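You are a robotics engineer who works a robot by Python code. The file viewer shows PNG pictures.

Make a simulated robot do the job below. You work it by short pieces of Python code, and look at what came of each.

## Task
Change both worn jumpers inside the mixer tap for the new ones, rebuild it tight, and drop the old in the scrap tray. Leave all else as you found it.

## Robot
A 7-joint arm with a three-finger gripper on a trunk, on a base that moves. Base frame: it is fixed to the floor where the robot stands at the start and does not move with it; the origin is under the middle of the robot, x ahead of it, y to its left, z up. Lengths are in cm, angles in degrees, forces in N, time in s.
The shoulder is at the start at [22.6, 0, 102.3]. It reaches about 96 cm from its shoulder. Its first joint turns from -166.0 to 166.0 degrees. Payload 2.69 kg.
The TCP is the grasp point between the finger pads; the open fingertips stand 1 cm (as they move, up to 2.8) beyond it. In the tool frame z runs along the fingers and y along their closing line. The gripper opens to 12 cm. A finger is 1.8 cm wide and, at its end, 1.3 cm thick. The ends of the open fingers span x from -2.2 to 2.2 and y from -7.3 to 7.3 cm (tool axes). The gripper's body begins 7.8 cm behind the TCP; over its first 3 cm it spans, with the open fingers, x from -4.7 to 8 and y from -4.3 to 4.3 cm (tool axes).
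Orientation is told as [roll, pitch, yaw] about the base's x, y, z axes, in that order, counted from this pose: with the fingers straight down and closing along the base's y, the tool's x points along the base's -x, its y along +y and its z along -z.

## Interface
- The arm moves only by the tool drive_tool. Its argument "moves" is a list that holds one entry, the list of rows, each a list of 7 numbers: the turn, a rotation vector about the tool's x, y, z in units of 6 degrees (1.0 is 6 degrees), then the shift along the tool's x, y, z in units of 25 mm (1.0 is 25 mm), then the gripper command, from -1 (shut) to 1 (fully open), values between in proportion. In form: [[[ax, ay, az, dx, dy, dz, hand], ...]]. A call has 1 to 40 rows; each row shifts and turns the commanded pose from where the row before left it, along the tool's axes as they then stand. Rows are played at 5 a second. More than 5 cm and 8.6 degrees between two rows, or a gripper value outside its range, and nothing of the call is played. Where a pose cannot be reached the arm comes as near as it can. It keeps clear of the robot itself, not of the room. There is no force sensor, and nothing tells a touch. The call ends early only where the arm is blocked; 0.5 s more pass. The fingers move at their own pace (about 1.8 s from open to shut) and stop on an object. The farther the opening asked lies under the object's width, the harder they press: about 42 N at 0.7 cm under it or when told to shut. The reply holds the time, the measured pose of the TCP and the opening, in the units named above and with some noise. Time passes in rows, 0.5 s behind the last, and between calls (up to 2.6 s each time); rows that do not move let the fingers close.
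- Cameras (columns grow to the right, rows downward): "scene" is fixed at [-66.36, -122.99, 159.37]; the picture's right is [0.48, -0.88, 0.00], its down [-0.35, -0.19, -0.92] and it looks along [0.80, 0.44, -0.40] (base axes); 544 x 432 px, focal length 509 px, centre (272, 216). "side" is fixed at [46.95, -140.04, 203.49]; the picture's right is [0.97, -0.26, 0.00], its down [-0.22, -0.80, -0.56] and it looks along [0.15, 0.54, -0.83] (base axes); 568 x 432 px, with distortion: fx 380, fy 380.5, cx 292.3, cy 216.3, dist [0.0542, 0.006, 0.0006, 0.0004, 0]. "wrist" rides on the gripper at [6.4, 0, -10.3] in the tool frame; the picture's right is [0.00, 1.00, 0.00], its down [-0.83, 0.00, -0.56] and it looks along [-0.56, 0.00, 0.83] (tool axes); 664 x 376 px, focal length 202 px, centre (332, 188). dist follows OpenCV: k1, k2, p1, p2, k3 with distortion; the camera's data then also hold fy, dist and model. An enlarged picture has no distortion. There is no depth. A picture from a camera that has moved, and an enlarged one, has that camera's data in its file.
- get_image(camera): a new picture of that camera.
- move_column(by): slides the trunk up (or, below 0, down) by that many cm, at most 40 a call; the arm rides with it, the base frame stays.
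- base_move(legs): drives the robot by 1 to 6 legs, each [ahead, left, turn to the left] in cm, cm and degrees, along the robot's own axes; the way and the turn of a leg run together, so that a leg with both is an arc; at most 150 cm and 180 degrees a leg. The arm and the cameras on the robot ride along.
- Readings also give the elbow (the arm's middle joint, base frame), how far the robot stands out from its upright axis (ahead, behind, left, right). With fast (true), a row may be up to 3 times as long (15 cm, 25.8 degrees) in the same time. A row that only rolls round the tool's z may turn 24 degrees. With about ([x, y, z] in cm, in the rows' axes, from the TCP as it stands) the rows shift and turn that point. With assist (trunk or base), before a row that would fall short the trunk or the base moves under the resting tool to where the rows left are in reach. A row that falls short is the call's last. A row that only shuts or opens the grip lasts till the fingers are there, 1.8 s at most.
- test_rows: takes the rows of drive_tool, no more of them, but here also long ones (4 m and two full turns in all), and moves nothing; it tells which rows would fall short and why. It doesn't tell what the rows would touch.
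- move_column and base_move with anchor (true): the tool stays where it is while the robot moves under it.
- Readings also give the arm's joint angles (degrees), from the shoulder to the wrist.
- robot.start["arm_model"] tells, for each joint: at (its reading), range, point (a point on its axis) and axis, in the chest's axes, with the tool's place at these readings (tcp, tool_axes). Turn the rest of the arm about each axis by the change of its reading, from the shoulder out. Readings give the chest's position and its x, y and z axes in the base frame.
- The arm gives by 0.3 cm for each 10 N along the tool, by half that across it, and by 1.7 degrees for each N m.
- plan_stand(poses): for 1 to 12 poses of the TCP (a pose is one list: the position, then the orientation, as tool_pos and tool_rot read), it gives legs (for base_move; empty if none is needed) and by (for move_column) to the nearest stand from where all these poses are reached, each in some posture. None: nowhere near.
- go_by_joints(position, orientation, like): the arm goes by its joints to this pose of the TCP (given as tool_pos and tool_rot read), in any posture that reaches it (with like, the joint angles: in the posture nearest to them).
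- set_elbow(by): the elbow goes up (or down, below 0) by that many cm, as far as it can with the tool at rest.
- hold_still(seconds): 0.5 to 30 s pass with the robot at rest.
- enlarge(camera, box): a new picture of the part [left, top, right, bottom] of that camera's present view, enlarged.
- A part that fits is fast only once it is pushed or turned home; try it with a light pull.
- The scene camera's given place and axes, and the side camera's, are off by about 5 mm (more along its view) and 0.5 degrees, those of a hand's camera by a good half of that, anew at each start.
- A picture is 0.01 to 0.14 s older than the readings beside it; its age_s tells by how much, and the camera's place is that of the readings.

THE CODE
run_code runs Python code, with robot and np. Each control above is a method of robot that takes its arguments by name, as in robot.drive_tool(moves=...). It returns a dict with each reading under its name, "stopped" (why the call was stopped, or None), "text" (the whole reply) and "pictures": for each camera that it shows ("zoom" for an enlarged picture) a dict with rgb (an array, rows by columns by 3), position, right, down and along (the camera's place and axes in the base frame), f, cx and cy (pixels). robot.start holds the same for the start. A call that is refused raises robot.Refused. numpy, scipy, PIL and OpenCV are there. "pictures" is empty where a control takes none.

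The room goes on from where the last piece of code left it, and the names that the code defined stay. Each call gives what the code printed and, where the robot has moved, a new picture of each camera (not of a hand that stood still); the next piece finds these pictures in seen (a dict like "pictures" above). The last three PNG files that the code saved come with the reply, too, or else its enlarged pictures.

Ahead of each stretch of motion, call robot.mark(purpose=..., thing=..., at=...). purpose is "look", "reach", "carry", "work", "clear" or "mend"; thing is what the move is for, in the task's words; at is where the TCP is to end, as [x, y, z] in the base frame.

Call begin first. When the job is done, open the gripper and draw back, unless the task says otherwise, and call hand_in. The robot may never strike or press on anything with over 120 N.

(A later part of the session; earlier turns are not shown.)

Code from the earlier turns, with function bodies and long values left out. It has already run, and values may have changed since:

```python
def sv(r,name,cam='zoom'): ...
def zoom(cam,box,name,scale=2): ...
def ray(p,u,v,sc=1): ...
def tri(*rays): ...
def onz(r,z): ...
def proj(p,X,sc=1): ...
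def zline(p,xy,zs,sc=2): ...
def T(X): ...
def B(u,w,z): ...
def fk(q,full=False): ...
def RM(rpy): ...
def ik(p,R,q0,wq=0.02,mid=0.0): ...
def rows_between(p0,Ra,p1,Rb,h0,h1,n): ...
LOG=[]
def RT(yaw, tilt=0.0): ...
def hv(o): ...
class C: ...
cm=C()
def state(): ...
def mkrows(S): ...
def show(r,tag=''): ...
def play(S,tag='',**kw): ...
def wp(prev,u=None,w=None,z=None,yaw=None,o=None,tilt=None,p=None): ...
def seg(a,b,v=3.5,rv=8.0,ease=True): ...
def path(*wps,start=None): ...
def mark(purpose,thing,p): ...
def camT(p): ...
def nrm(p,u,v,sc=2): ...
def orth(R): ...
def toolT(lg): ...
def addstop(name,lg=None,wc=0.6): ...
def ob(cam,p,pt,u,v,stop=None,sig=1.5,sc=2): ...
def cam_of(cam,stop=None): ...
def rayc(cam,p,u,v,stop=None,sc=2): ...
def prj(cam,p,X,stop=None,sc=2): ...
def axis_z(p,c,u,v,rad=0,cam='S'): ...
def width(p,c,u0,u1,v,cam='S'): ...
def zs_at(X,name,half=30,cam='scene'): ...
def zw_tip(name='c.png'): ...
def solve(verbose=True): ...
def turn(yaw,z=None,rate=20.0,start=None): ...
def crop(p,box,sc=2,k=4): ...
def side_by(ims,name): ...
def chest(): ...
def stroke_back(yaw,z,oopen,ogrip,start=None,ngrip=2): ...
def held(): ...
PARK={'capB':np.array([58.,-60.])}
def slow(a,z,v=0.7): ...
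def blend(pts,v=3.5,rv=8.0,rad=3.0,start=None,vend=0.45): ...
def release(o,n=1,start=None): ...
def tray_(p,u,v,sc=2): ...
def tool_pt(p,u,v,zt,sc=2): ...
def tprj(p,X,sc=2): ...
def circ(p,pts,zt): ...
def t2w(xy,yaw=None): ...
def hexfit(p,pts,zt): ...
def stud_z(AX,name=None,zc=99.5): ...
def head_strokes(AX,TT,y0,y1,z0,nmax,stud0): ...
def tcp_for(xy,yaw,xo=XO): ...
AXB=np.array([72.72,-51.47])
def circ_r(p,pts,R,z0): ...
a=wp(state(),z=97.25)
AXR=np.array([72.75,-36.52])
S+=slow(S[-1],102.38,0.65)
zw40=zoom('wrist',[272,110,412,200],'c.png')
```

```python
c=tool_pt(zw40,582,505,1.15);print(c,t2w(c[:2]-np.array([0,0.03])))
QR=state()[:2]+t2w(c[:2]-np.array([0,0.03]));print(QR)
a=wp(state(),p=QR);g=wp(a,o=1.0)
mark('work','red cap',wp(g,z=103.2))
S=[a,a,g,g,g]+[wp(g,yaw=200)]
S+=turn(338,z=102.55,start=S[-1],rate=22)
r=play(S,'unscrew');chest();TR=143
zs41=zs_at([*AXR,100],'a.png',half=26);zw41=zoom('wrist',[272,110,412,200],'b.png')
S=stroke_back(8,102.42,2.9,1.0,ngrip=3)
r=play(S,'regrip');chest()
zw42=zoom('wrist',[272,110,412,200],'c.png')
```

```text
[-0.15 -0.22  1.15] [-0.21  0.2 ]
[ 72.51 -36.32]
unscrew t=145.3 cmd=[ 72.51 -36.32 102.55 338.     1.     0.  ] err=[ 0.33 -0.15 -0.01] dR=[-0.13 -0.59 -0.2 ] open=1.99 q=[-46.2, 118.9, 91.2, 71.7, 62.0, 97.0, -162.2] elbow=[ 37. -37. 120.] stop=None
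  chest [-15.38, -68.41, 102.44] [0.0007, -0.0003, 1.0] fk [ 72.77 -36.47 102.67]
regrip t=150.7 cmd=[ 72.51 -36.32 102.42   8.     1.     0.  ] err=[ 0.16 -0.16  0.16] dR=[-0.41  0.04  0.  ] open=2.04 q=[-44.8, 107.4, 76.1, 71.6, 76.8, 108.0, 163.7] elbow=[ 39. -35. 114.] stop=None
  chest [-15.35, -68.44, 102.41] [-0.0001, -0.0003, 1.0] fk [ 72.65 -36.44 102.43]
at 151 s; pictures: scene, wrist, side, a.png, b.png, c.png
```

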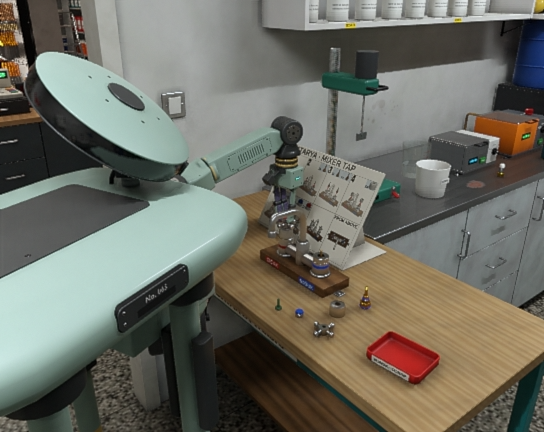

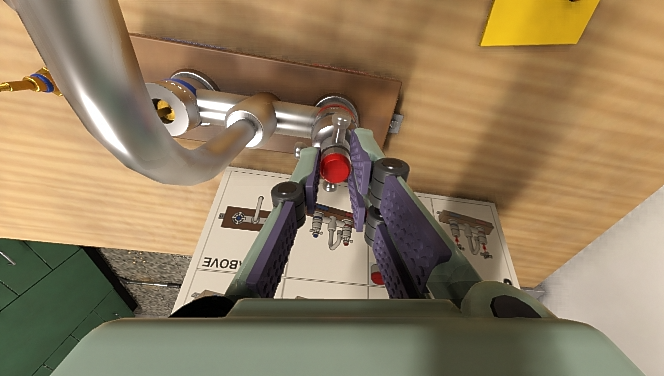

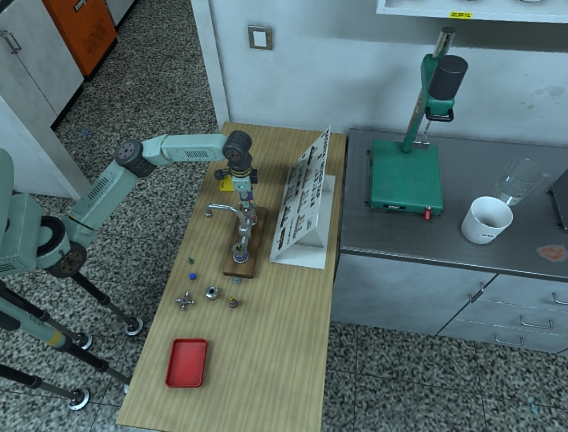

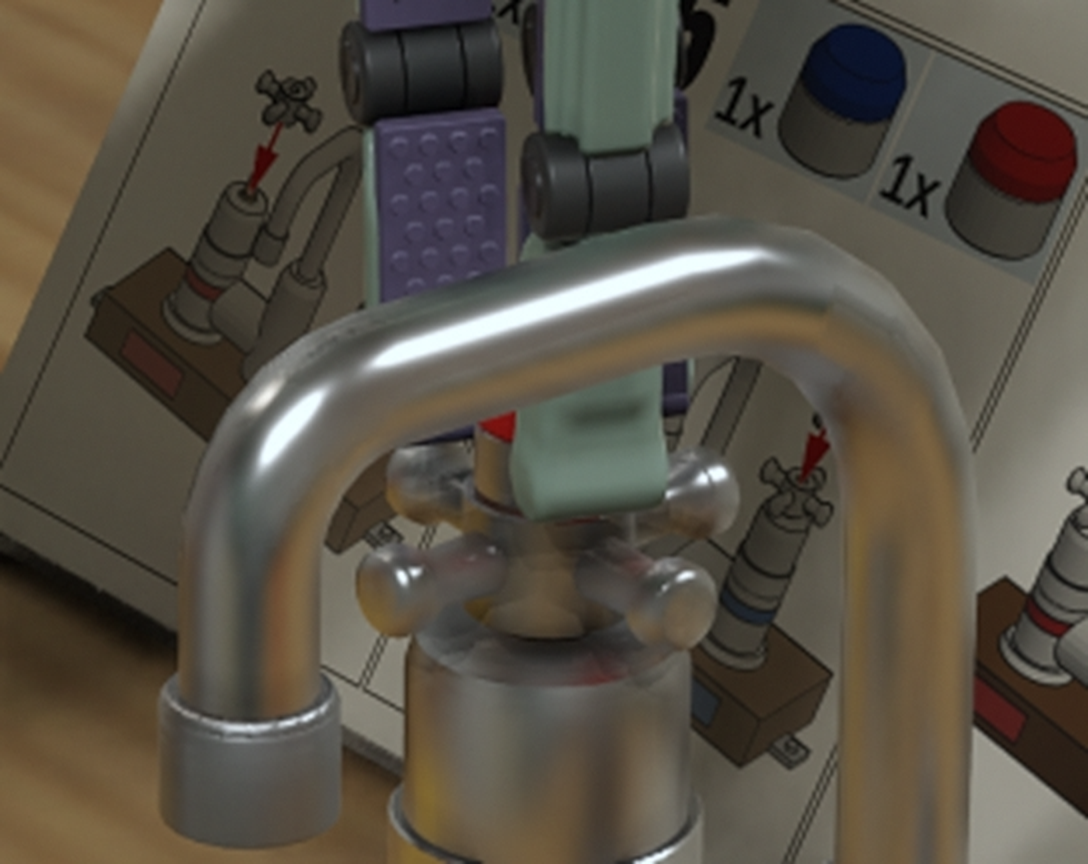

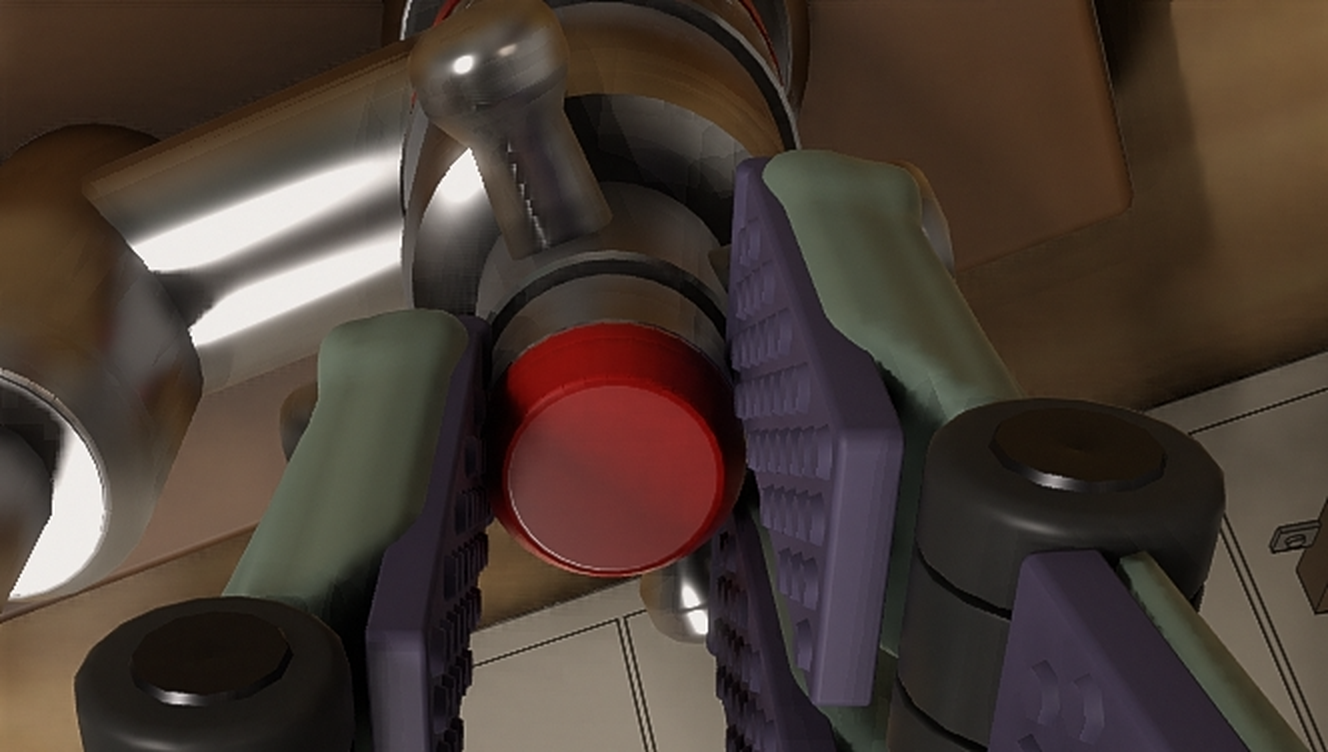

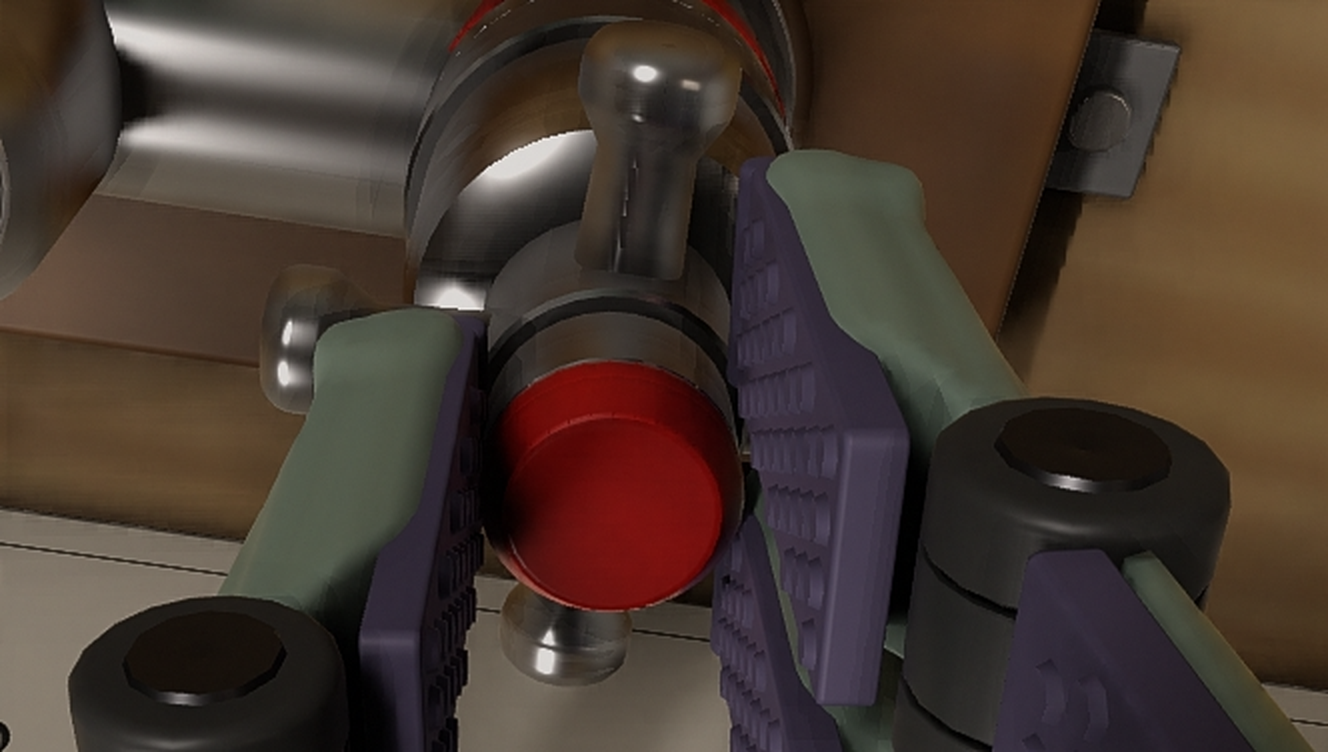

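```python
def about(S,C,d):
    for x in S: x[:2]=C-t2w(d,x[3])
    return S
d=np.array([-0.17,0.0]);CR=state()[:2]+t2w(d);print(CR)
r=play(about(turn(338,z=102.58,rate=22),CR,d),'unscrew');chest();TR+=330
def cap_px(p,col='r'):
    im=p['rgb'].astype(float);m=(im[...,0]>1.9*im[...,1]+8) if col=='r' else (im[...,2]>1.6*im[...,1]+5)&(im[...,2]>2.2*im[...,0])
    m[:150]=0;m[:,:225]=0;m[:,385:]=0
    ys,xs=np.nonzero(m);return int((xs.min()+xs.max())),int(ys.min()*2),int(ys.max()*2)
for i in range(2):
    zg=102.4+TR/3600
    S=stroke_back(8,zg,2.9,1.0,ngrip=3)
    for x in S[1:]: x[:2]=CR
    r=play(S,'regrip');zw42=zoom('wrist',[272,110,412,200],'ab'[i]+'.png');print(cap_px(zw42))
    r=play(turn(338,z=zg+0.17,rate=22),'unscrew');chest();TR+=330
zs43=zs_at([*AXR,100],'c.png',half=26);print(TR)
```

```text
[ 72.68 -36.3 ]
unscrew t=154.3 cmd=[ 72.52 -36.23 102.58 338.     1.     0.  ] err=[ 0.09 -0.07 -0.11] dR=[-0.45 -0.03 -0.5 ] open=2.04 q=[-46.1, 117.5, 89.7, 71.3, 63.4, 98.6, -162.2] elbow=[ 37. -37. 119.] stop=None
  chest [-15.35, -68.43, 102.45] [0.0, -0.0002, 1.0] fk [ 72.65 -36.36 102.58]
regrip t=159.6 cmd=[ 72.68 -36.3  102.53   8.     1.     0.  ] err=[-0.01 -0.11 -0.06] dR=[-0.18 -0.13 -0.2 ] open=1.93 q=[-44.5, 107.6, 76.3, 71.1, 76.9, 107.9, 164.1] elbow=[ 39. -35. 114.] stop=None
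(608, 326, 610)
unscrew t=163.3 cmd=[ 72.68 -36.3  102.7  338.     1.     0.  ] err=[ 0.14 -0.12  0.03] dR=[-0.13 -0.06  0.1 ] open=1.93 q=[-45.7, 117.6, 89.9, 71.0, 63.6, 98.7, -162.8] elbow=[ 38. -37. 119.] stop=None
  chest [-15.35, -68.43, 102.37] [0.0, -0.0002, 1.0] fk [ 72.8  -36.4  102.55]
regrip t=168.9 cmd=[ 72.68 -36.3  102.62   8.     1.     0.  ] err=[ 0.16 -0.11  0.14] dR=[-0.17 -0.23  0.1 ] open=1.93 q=[-44.4, 107.5, 76.1, 71.0, 77.0, 108.1, 163.8] elbow=[ 38. -35. 114.] stop=None
(606, 318, 618)
unscrew t=172.6 cmd=[ 72.68 -36.3  102.79 338.     1.     0.  ] err=[ 0.03 -0.09 -0.07] dR=[-0.34 -0.3   0.1 ] open=1.93 q=[-45.8, 117.5, 89.6, 70.9, 63.6, 98.8, -162.7] elbow=[ 37. -37. 119.] stop=None
  chest [-15.31, -68.55, 102.51] [0.0001, -0.0004, 1.0] fk [ 72.88 -36.48 102.8 ]
1133
at 173 s; pictures: scene, wrist, side, a.png, b.png, c.png
```

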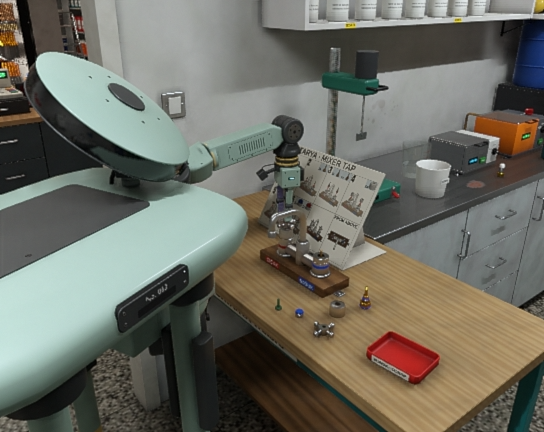

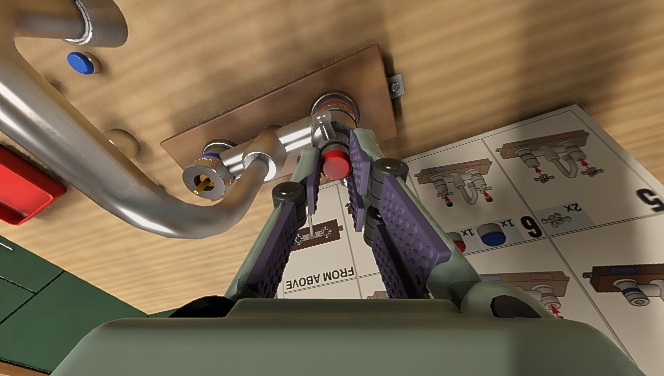

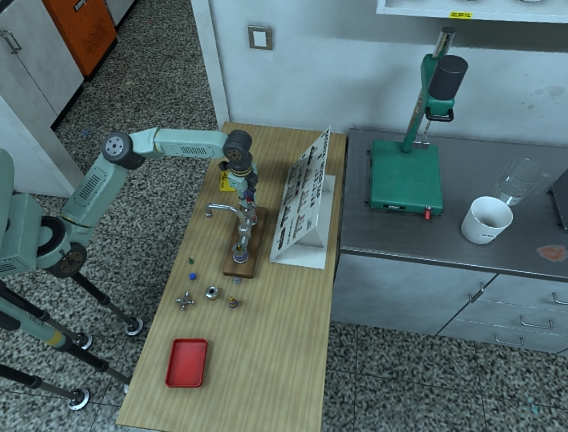

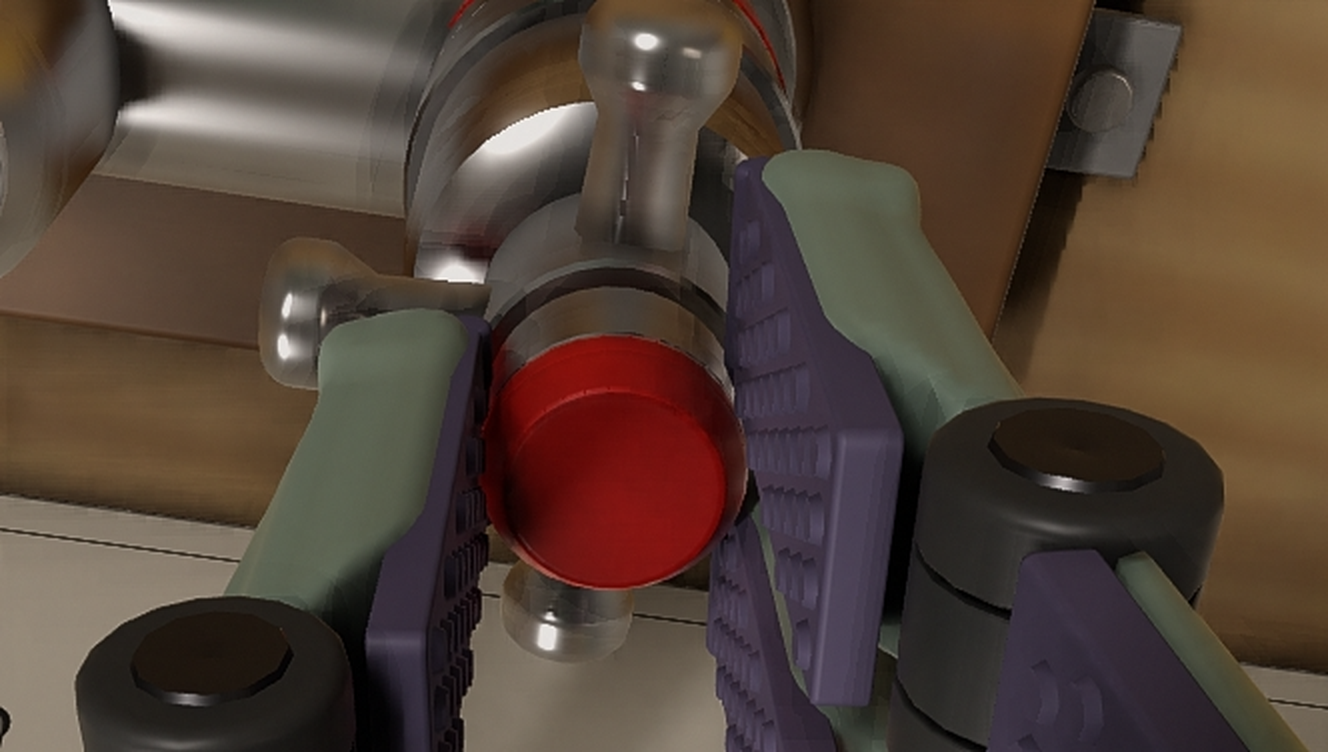

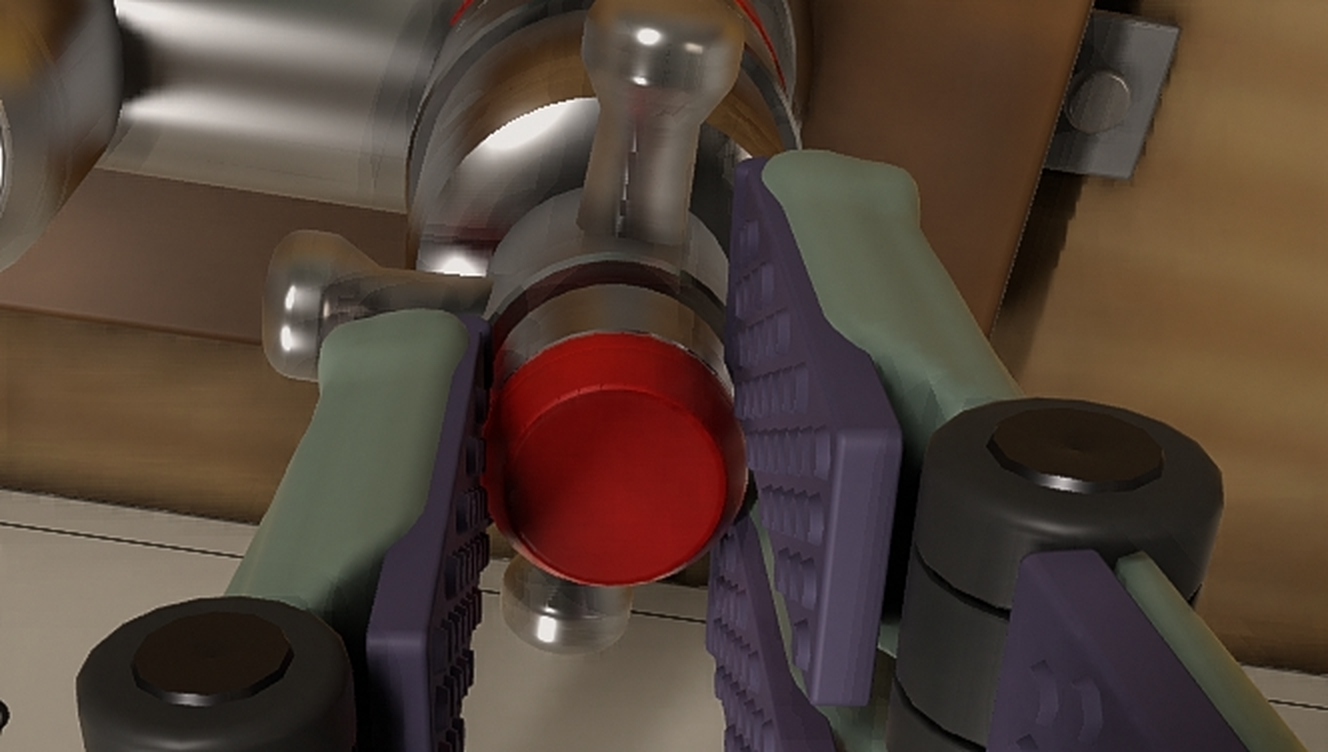

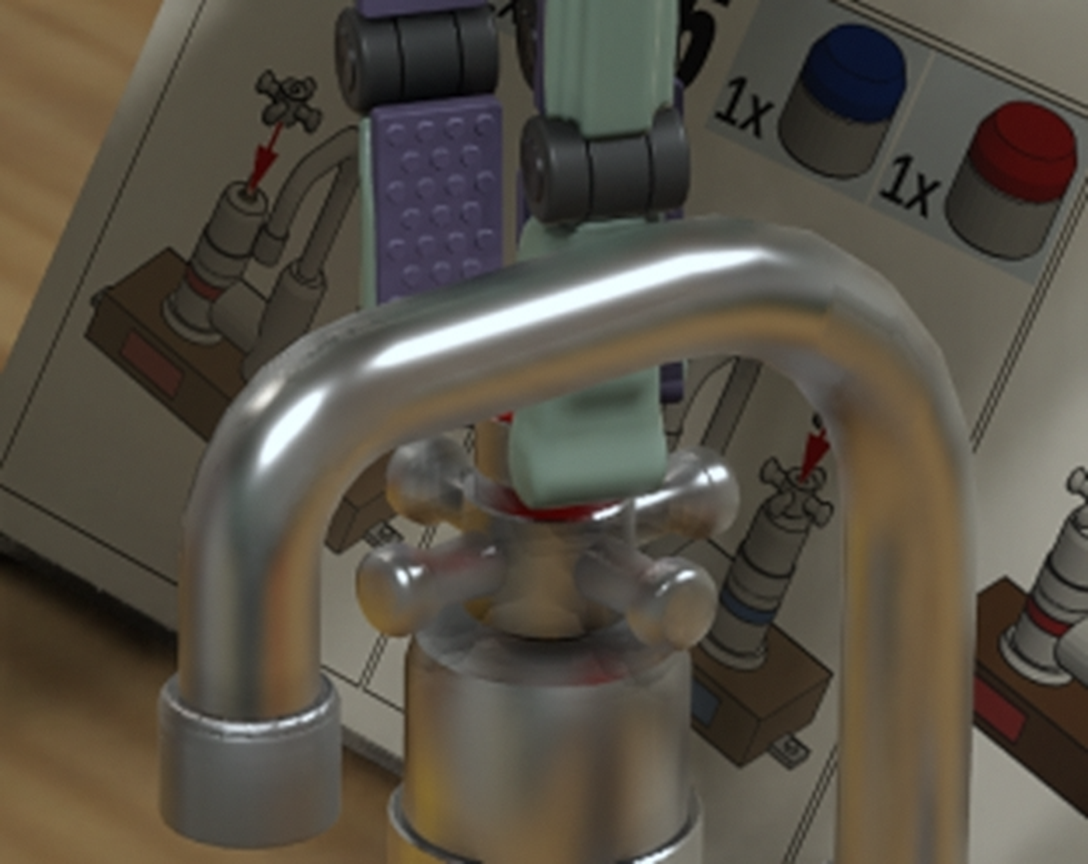

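```python
CR=np.array([72.68,-36.36])
zg=102.4+TR/3600
S=stroke_back(8,zg,2.9,1.0,ngrip=3)
for x in S[1:]: x[:2]=CR
r=play(S,'regrip')
a=wp(state(),z=zg+0.3)
r=play([a]+turn(338,z=zg+0.55,rate=22,start=a),'unscrew');chest();TR+=330
zs44=zs_at([*AXR,100],'b.png',half=26);zw44=zoom('wrist',[272,110,412,200],'c.png')
```

```text
regrip t=177.8 cmd=[ 72.68 -36.36 102.71   8.     1.     0.  ] err=[ 0.01 -0.05 -0.03] dR=[-0.5  -0.07 -0.1 ] open=1.93 q=[-44.4, 107.4, 75.9, 70.9, 76.9, 108.3, 163.7] elbow=[ 39. -35. 114.] stop=None
unscrew t=181.7 cmd=[ 72.68 -36.36 103.26 338.     1.     0.  ] err=[ 0.03 -0.05 -0.03] dR=[ 0.09 -0.04  0.3 ] open=1.93 q=[-45.4, 118.0, 89.5, 70.2, 63.7, 99.5, -162.6] elbow=[ 38. -37. 119.] stop=None
  chest [-15.41, -68.38, 102.46] [0.0002, 0.0001, 1.0] fk [ 72.73 -36.34 103.37]
at 182 s; pictures: scene, wrist, side, b.png, c.png
```

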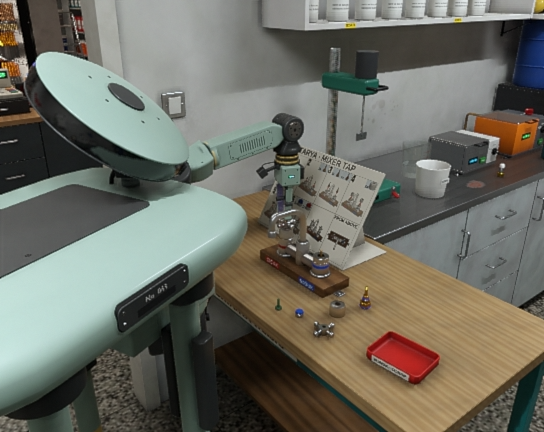

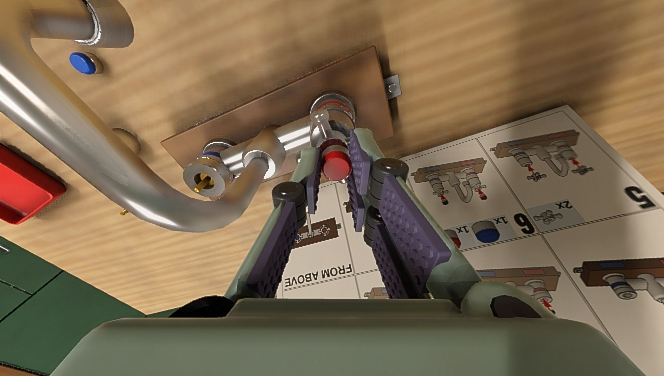

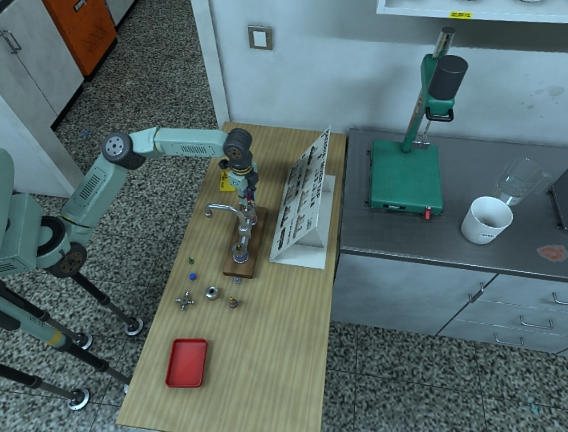

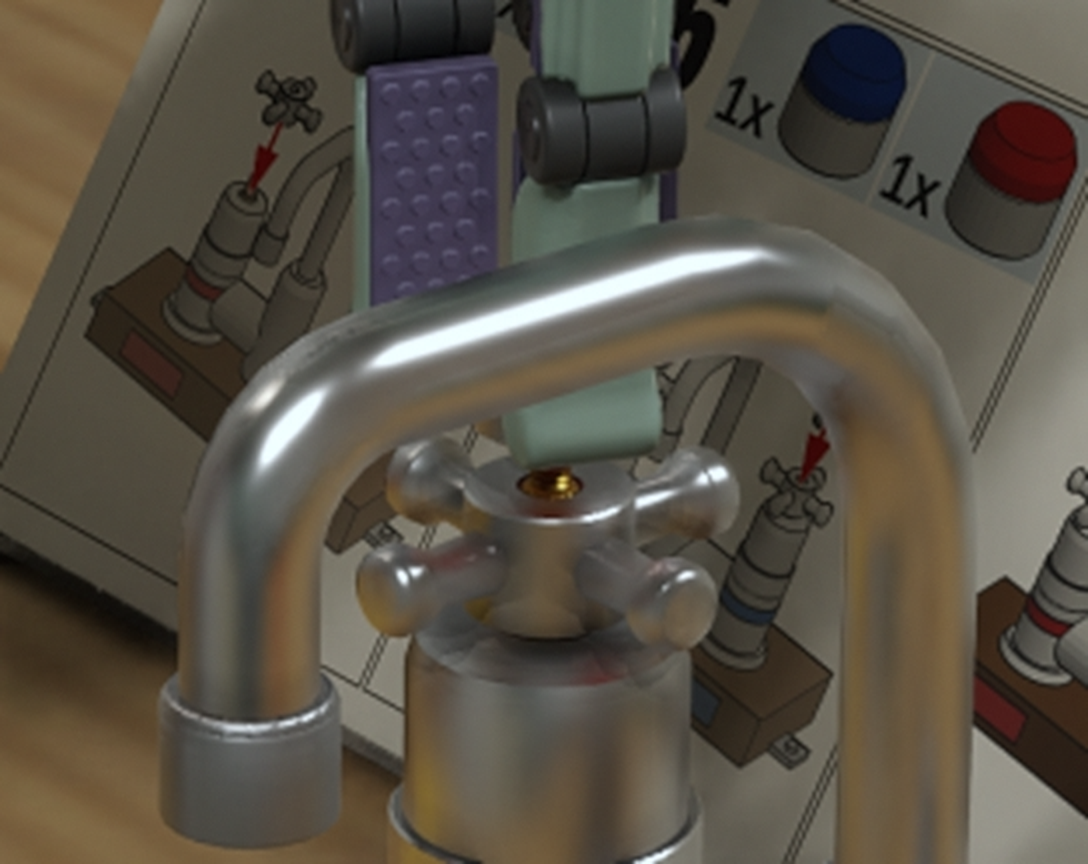

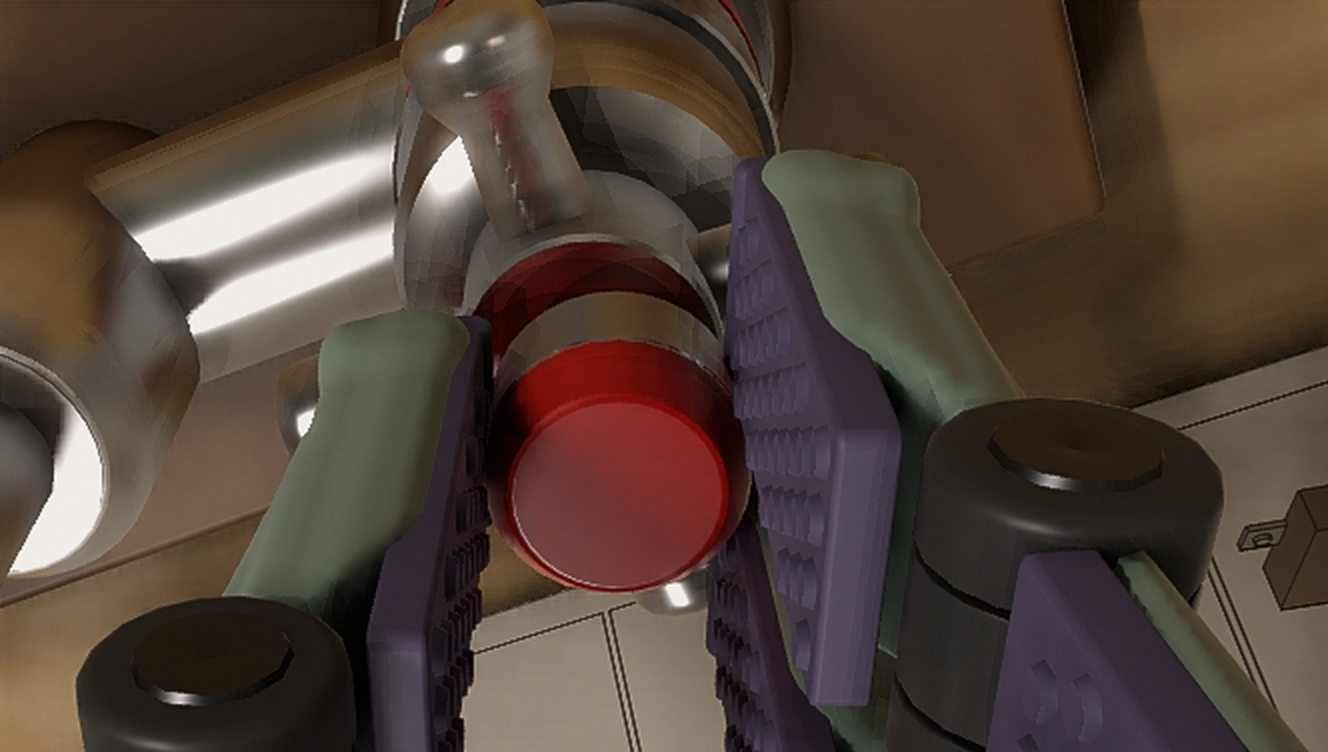

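```python
CR=np.array([72.68,-36.47])
PARK['capR']=P=np.array([55.5,-37.])
S=blend([dict(z=105.2),dict(p=[66,-35.5,104.3],yaw=320),dict(p=[*P,93.5],yaw=300),dict(z=90.2)],v=3.5,rad=2.5)
S+=slow(S[-1],89.0,0.6)
mark('carry','red cap',S[-1])
r=play(S,'park');chest()
mark('clear','red cap',wp(state(),z=94))
r=play(release(3.2),'open')
zw45=zoom('wrist',[272,110,412,200],'a.png')
S=blend([dict(z=94),dict(p=[61,-34.5,103],yaw=282,o=7.5),dict(p=[*CR,104],yaw=269),dict(z=101.5)],rad=2.5)
S+=slow(S[-1],100.3,0.7)
mark('reach','hot handle',S[-1])
r=play(S,'handle_pre');chest()
zs46=zs_at([*AXR,99],'b.png');zw46=zoom('wrist',[252,95,422,200],'c.png')
```

```text
park t=184.5 cmd=[ 55.5 -37.   89.  300.    1.    0. ] err=[ 0.14 -0.01 -0.07] dR=[-0.02 -0.36  0.2 ] open=1.93 q=[-77.0, 106.1, 84.6, 115.2, 73.2, 87.5, -136.1] elbow=[ 20. -30. 113.] stop=None
  chest [-15.35, -68.48, 102.44] [0.0, 0.0, 1.0] fk [ 55.67 -37.14  88.92]
open t=185.0 cmd=[ 55.5 -37.   89.  300.    3.2   0. ] err=[ 0.16 -0.01 -0.07] dR=[-0.02 -0.36  0.2 ] open=3.23 q=[-77.0, 106.1, 84.6, 115.1, 73.2, 87.5, -136.1] elbow=[ 20. -30. 113.] stop=None
handle_pre t=187.8 cmd=[ 72.68 -36.47 100.3  269.     7.5    0.  ] err=[ 0.11 -0.01  0.03] dR=[ 0.1 -0.2  0.4] open=7.48 q=[-46.3, 110.9, 83.6, 73.9, 71.5, 101.4, -97.2] elbow=[ 38. -35. 116.] stop=None
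  chest [-15.32, -68.38, 102.33] [0.0, 0.0, 1.0] fk [ 72.78 -36.4  100.27]
at 188 s; pictures: scene, wrist, side, a.png, b.png, c.png
```

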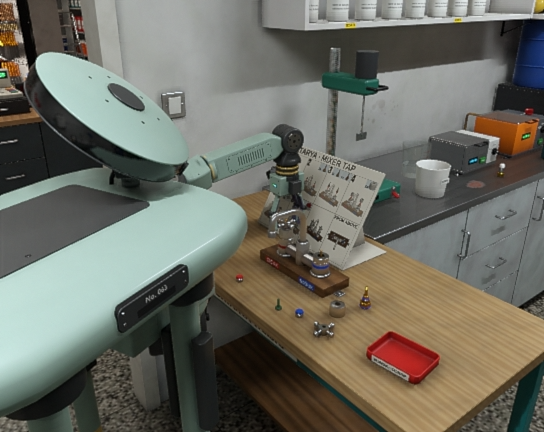

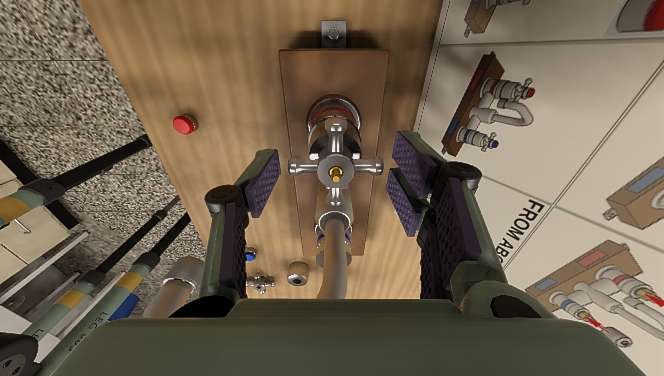

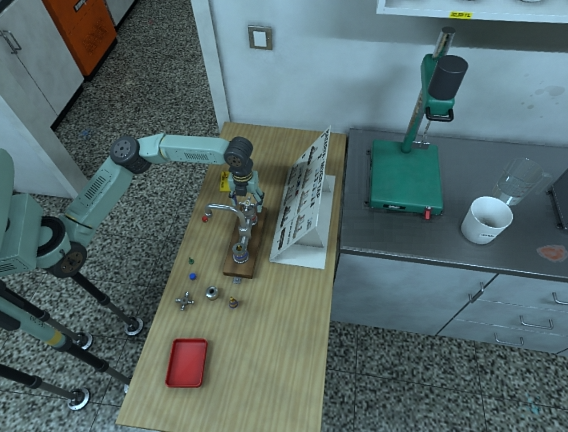

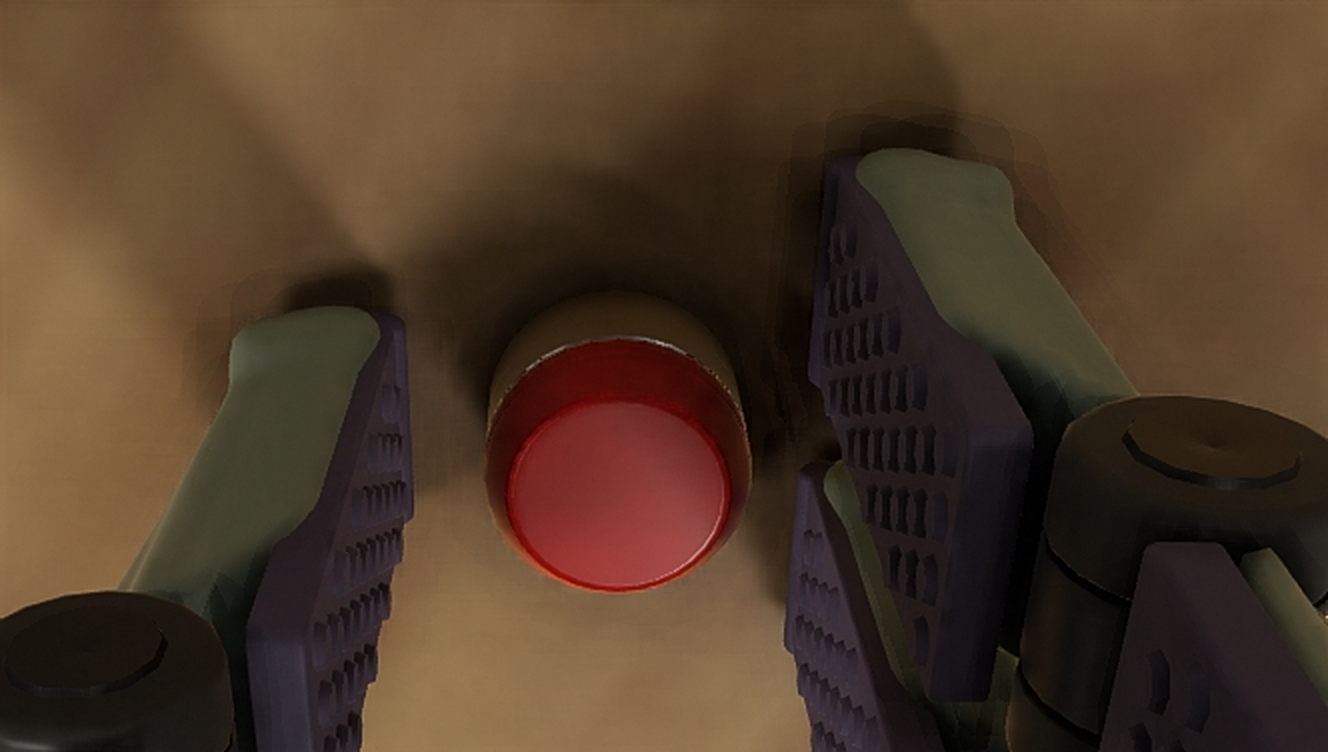

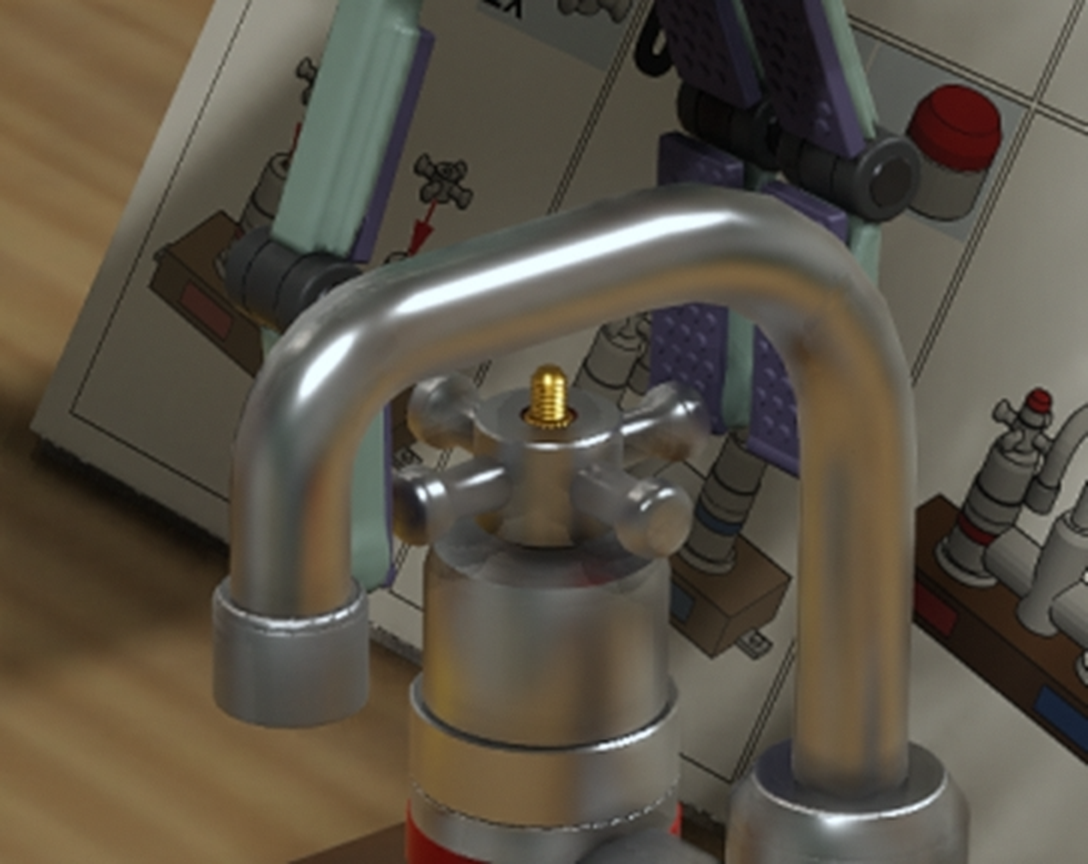

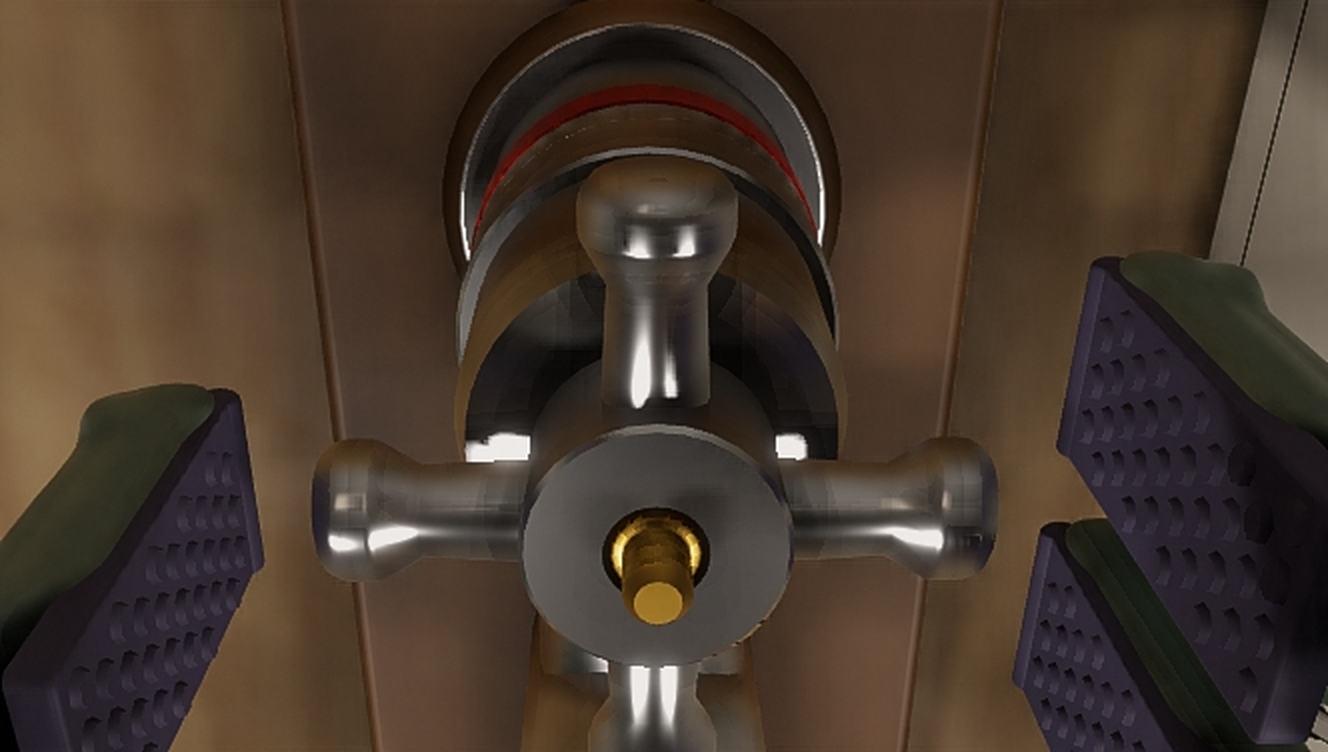

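```python
print('studR',stud_z(AXR), axis_z(zs46,AXR,549,373),axis_z(zs46,AXR,548,415))
g=wp(state(),o=5.2)
mark('work','hot handle',wp(g,z=101.1))
r=play([g,g,g]+slow(g,101.1,0.4),'pull');chest()
assert abs(LOG[-1]['p'][2]-cm.p[2])<0.25 and 6.0<LOG[-1]['o']<6.3
zw47=zoom('wrist',[252,95,422,200],'a.png')
PARK['handleR']=P=np.array([56.5,-29.])
S=blend([dict(z=104.6),dict(p=[65,-33,103.3]),dict(p=[*P,93.5]),dict(z=89.9)],v=3.5,rad=1.6)
S+=slow(S[-1],88.74,0.6)
mark('carry','hot handle',S[-1])
r=play(S,'park');chest()
mark('clear','hot handle',wp(state(),z=94))
r=play(release(7.5),'open')
zw48=zoom('wrist',[252,95,422,200],'b.png')
S=blend([dict(z=94),dict(p=[62,-31.5,102.8],yaw=248,o=5.2),dict(p=[*CR,104],yaw=222),dict(z=99.2)],rad=2.5)
S+=slow(S[-1],97.85,0.7)
mark('reach','hot cover',S[-1])
r=play(S,'cover_pre');chest()
zw49=zoom('wrist',[252,95,422,200],'c.png')
```

```text
studR 100.61 (np.float64(100.47620872793097), np.float64(0.053531718633154916)) (np.float64(99.74602013771292), np.float64(0.0444712047036138))
pull t=189.8 cmd=[ 72.68 -36.47 101.1  269.     5.2    0.  ] err=[0.07 0.09 0.09] dR=[ 0.1 -0.3  0.4] open=6.14 q=[-46.1, 111.5, 83.3, 73.1, 71.2, 102.0, -96.9] elbow=[ 37. -35. 116.] stop=None
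  chest [-15.32, -68.38, 102.33] [0.0, 0.0, 1.0] fk [ 72.76 -36.34 101.07]
park t=192.5 cmd=[ 56.5  -29.    88.74 269.     5.2    0.  ] err=[-0.04 -0.21 -0.09] dR=[ 0.1 -0.2  0.4] open=6.14 q=[-76.1, 100.8, 84.2, 102.9, 78.4, 93.1, -94.2] elbow=[ 20. -30. 110.] stop=None
  chest [-15.38, -68.42, 102.52] [0.0, 0.0, 1.0] fk [ 56.4  -29.16  88.78]
open t=193.3 cmd=[ 56.5  -29.    88.74 269.     7.5    0.  ] err=[-0.03 -0.22 -0.1 ] dR=[ 0.1 -0.2  0.4] open=7.44 q=[-76.1, 100.8, 84.2, 102.9, 78.4, 93.1, -94.2] elbow=[ 20. -30. 110.] stop=None
cover_pre t=196.3 cmd=[ 72.68 -36.47  97.85 222.     5.2    0.  ] err=[ 0.12  0.21 -0.13] dR=[-0.06  0.22  0.1 ] open=5.16 q=[-46.5, 105.7, 80.6, 75.8, 76.6, 102.9, -51.5] elbow=[ 38. -34. 113.] stop=None
  chest [-15.38, -68.42, 102.57] [0.0, 0.0, 1.0] fk [ 72.68 -36.3   98.  ]
at 196 s; pictures: scene, wrist, side, a.png, b.png, c.png
```

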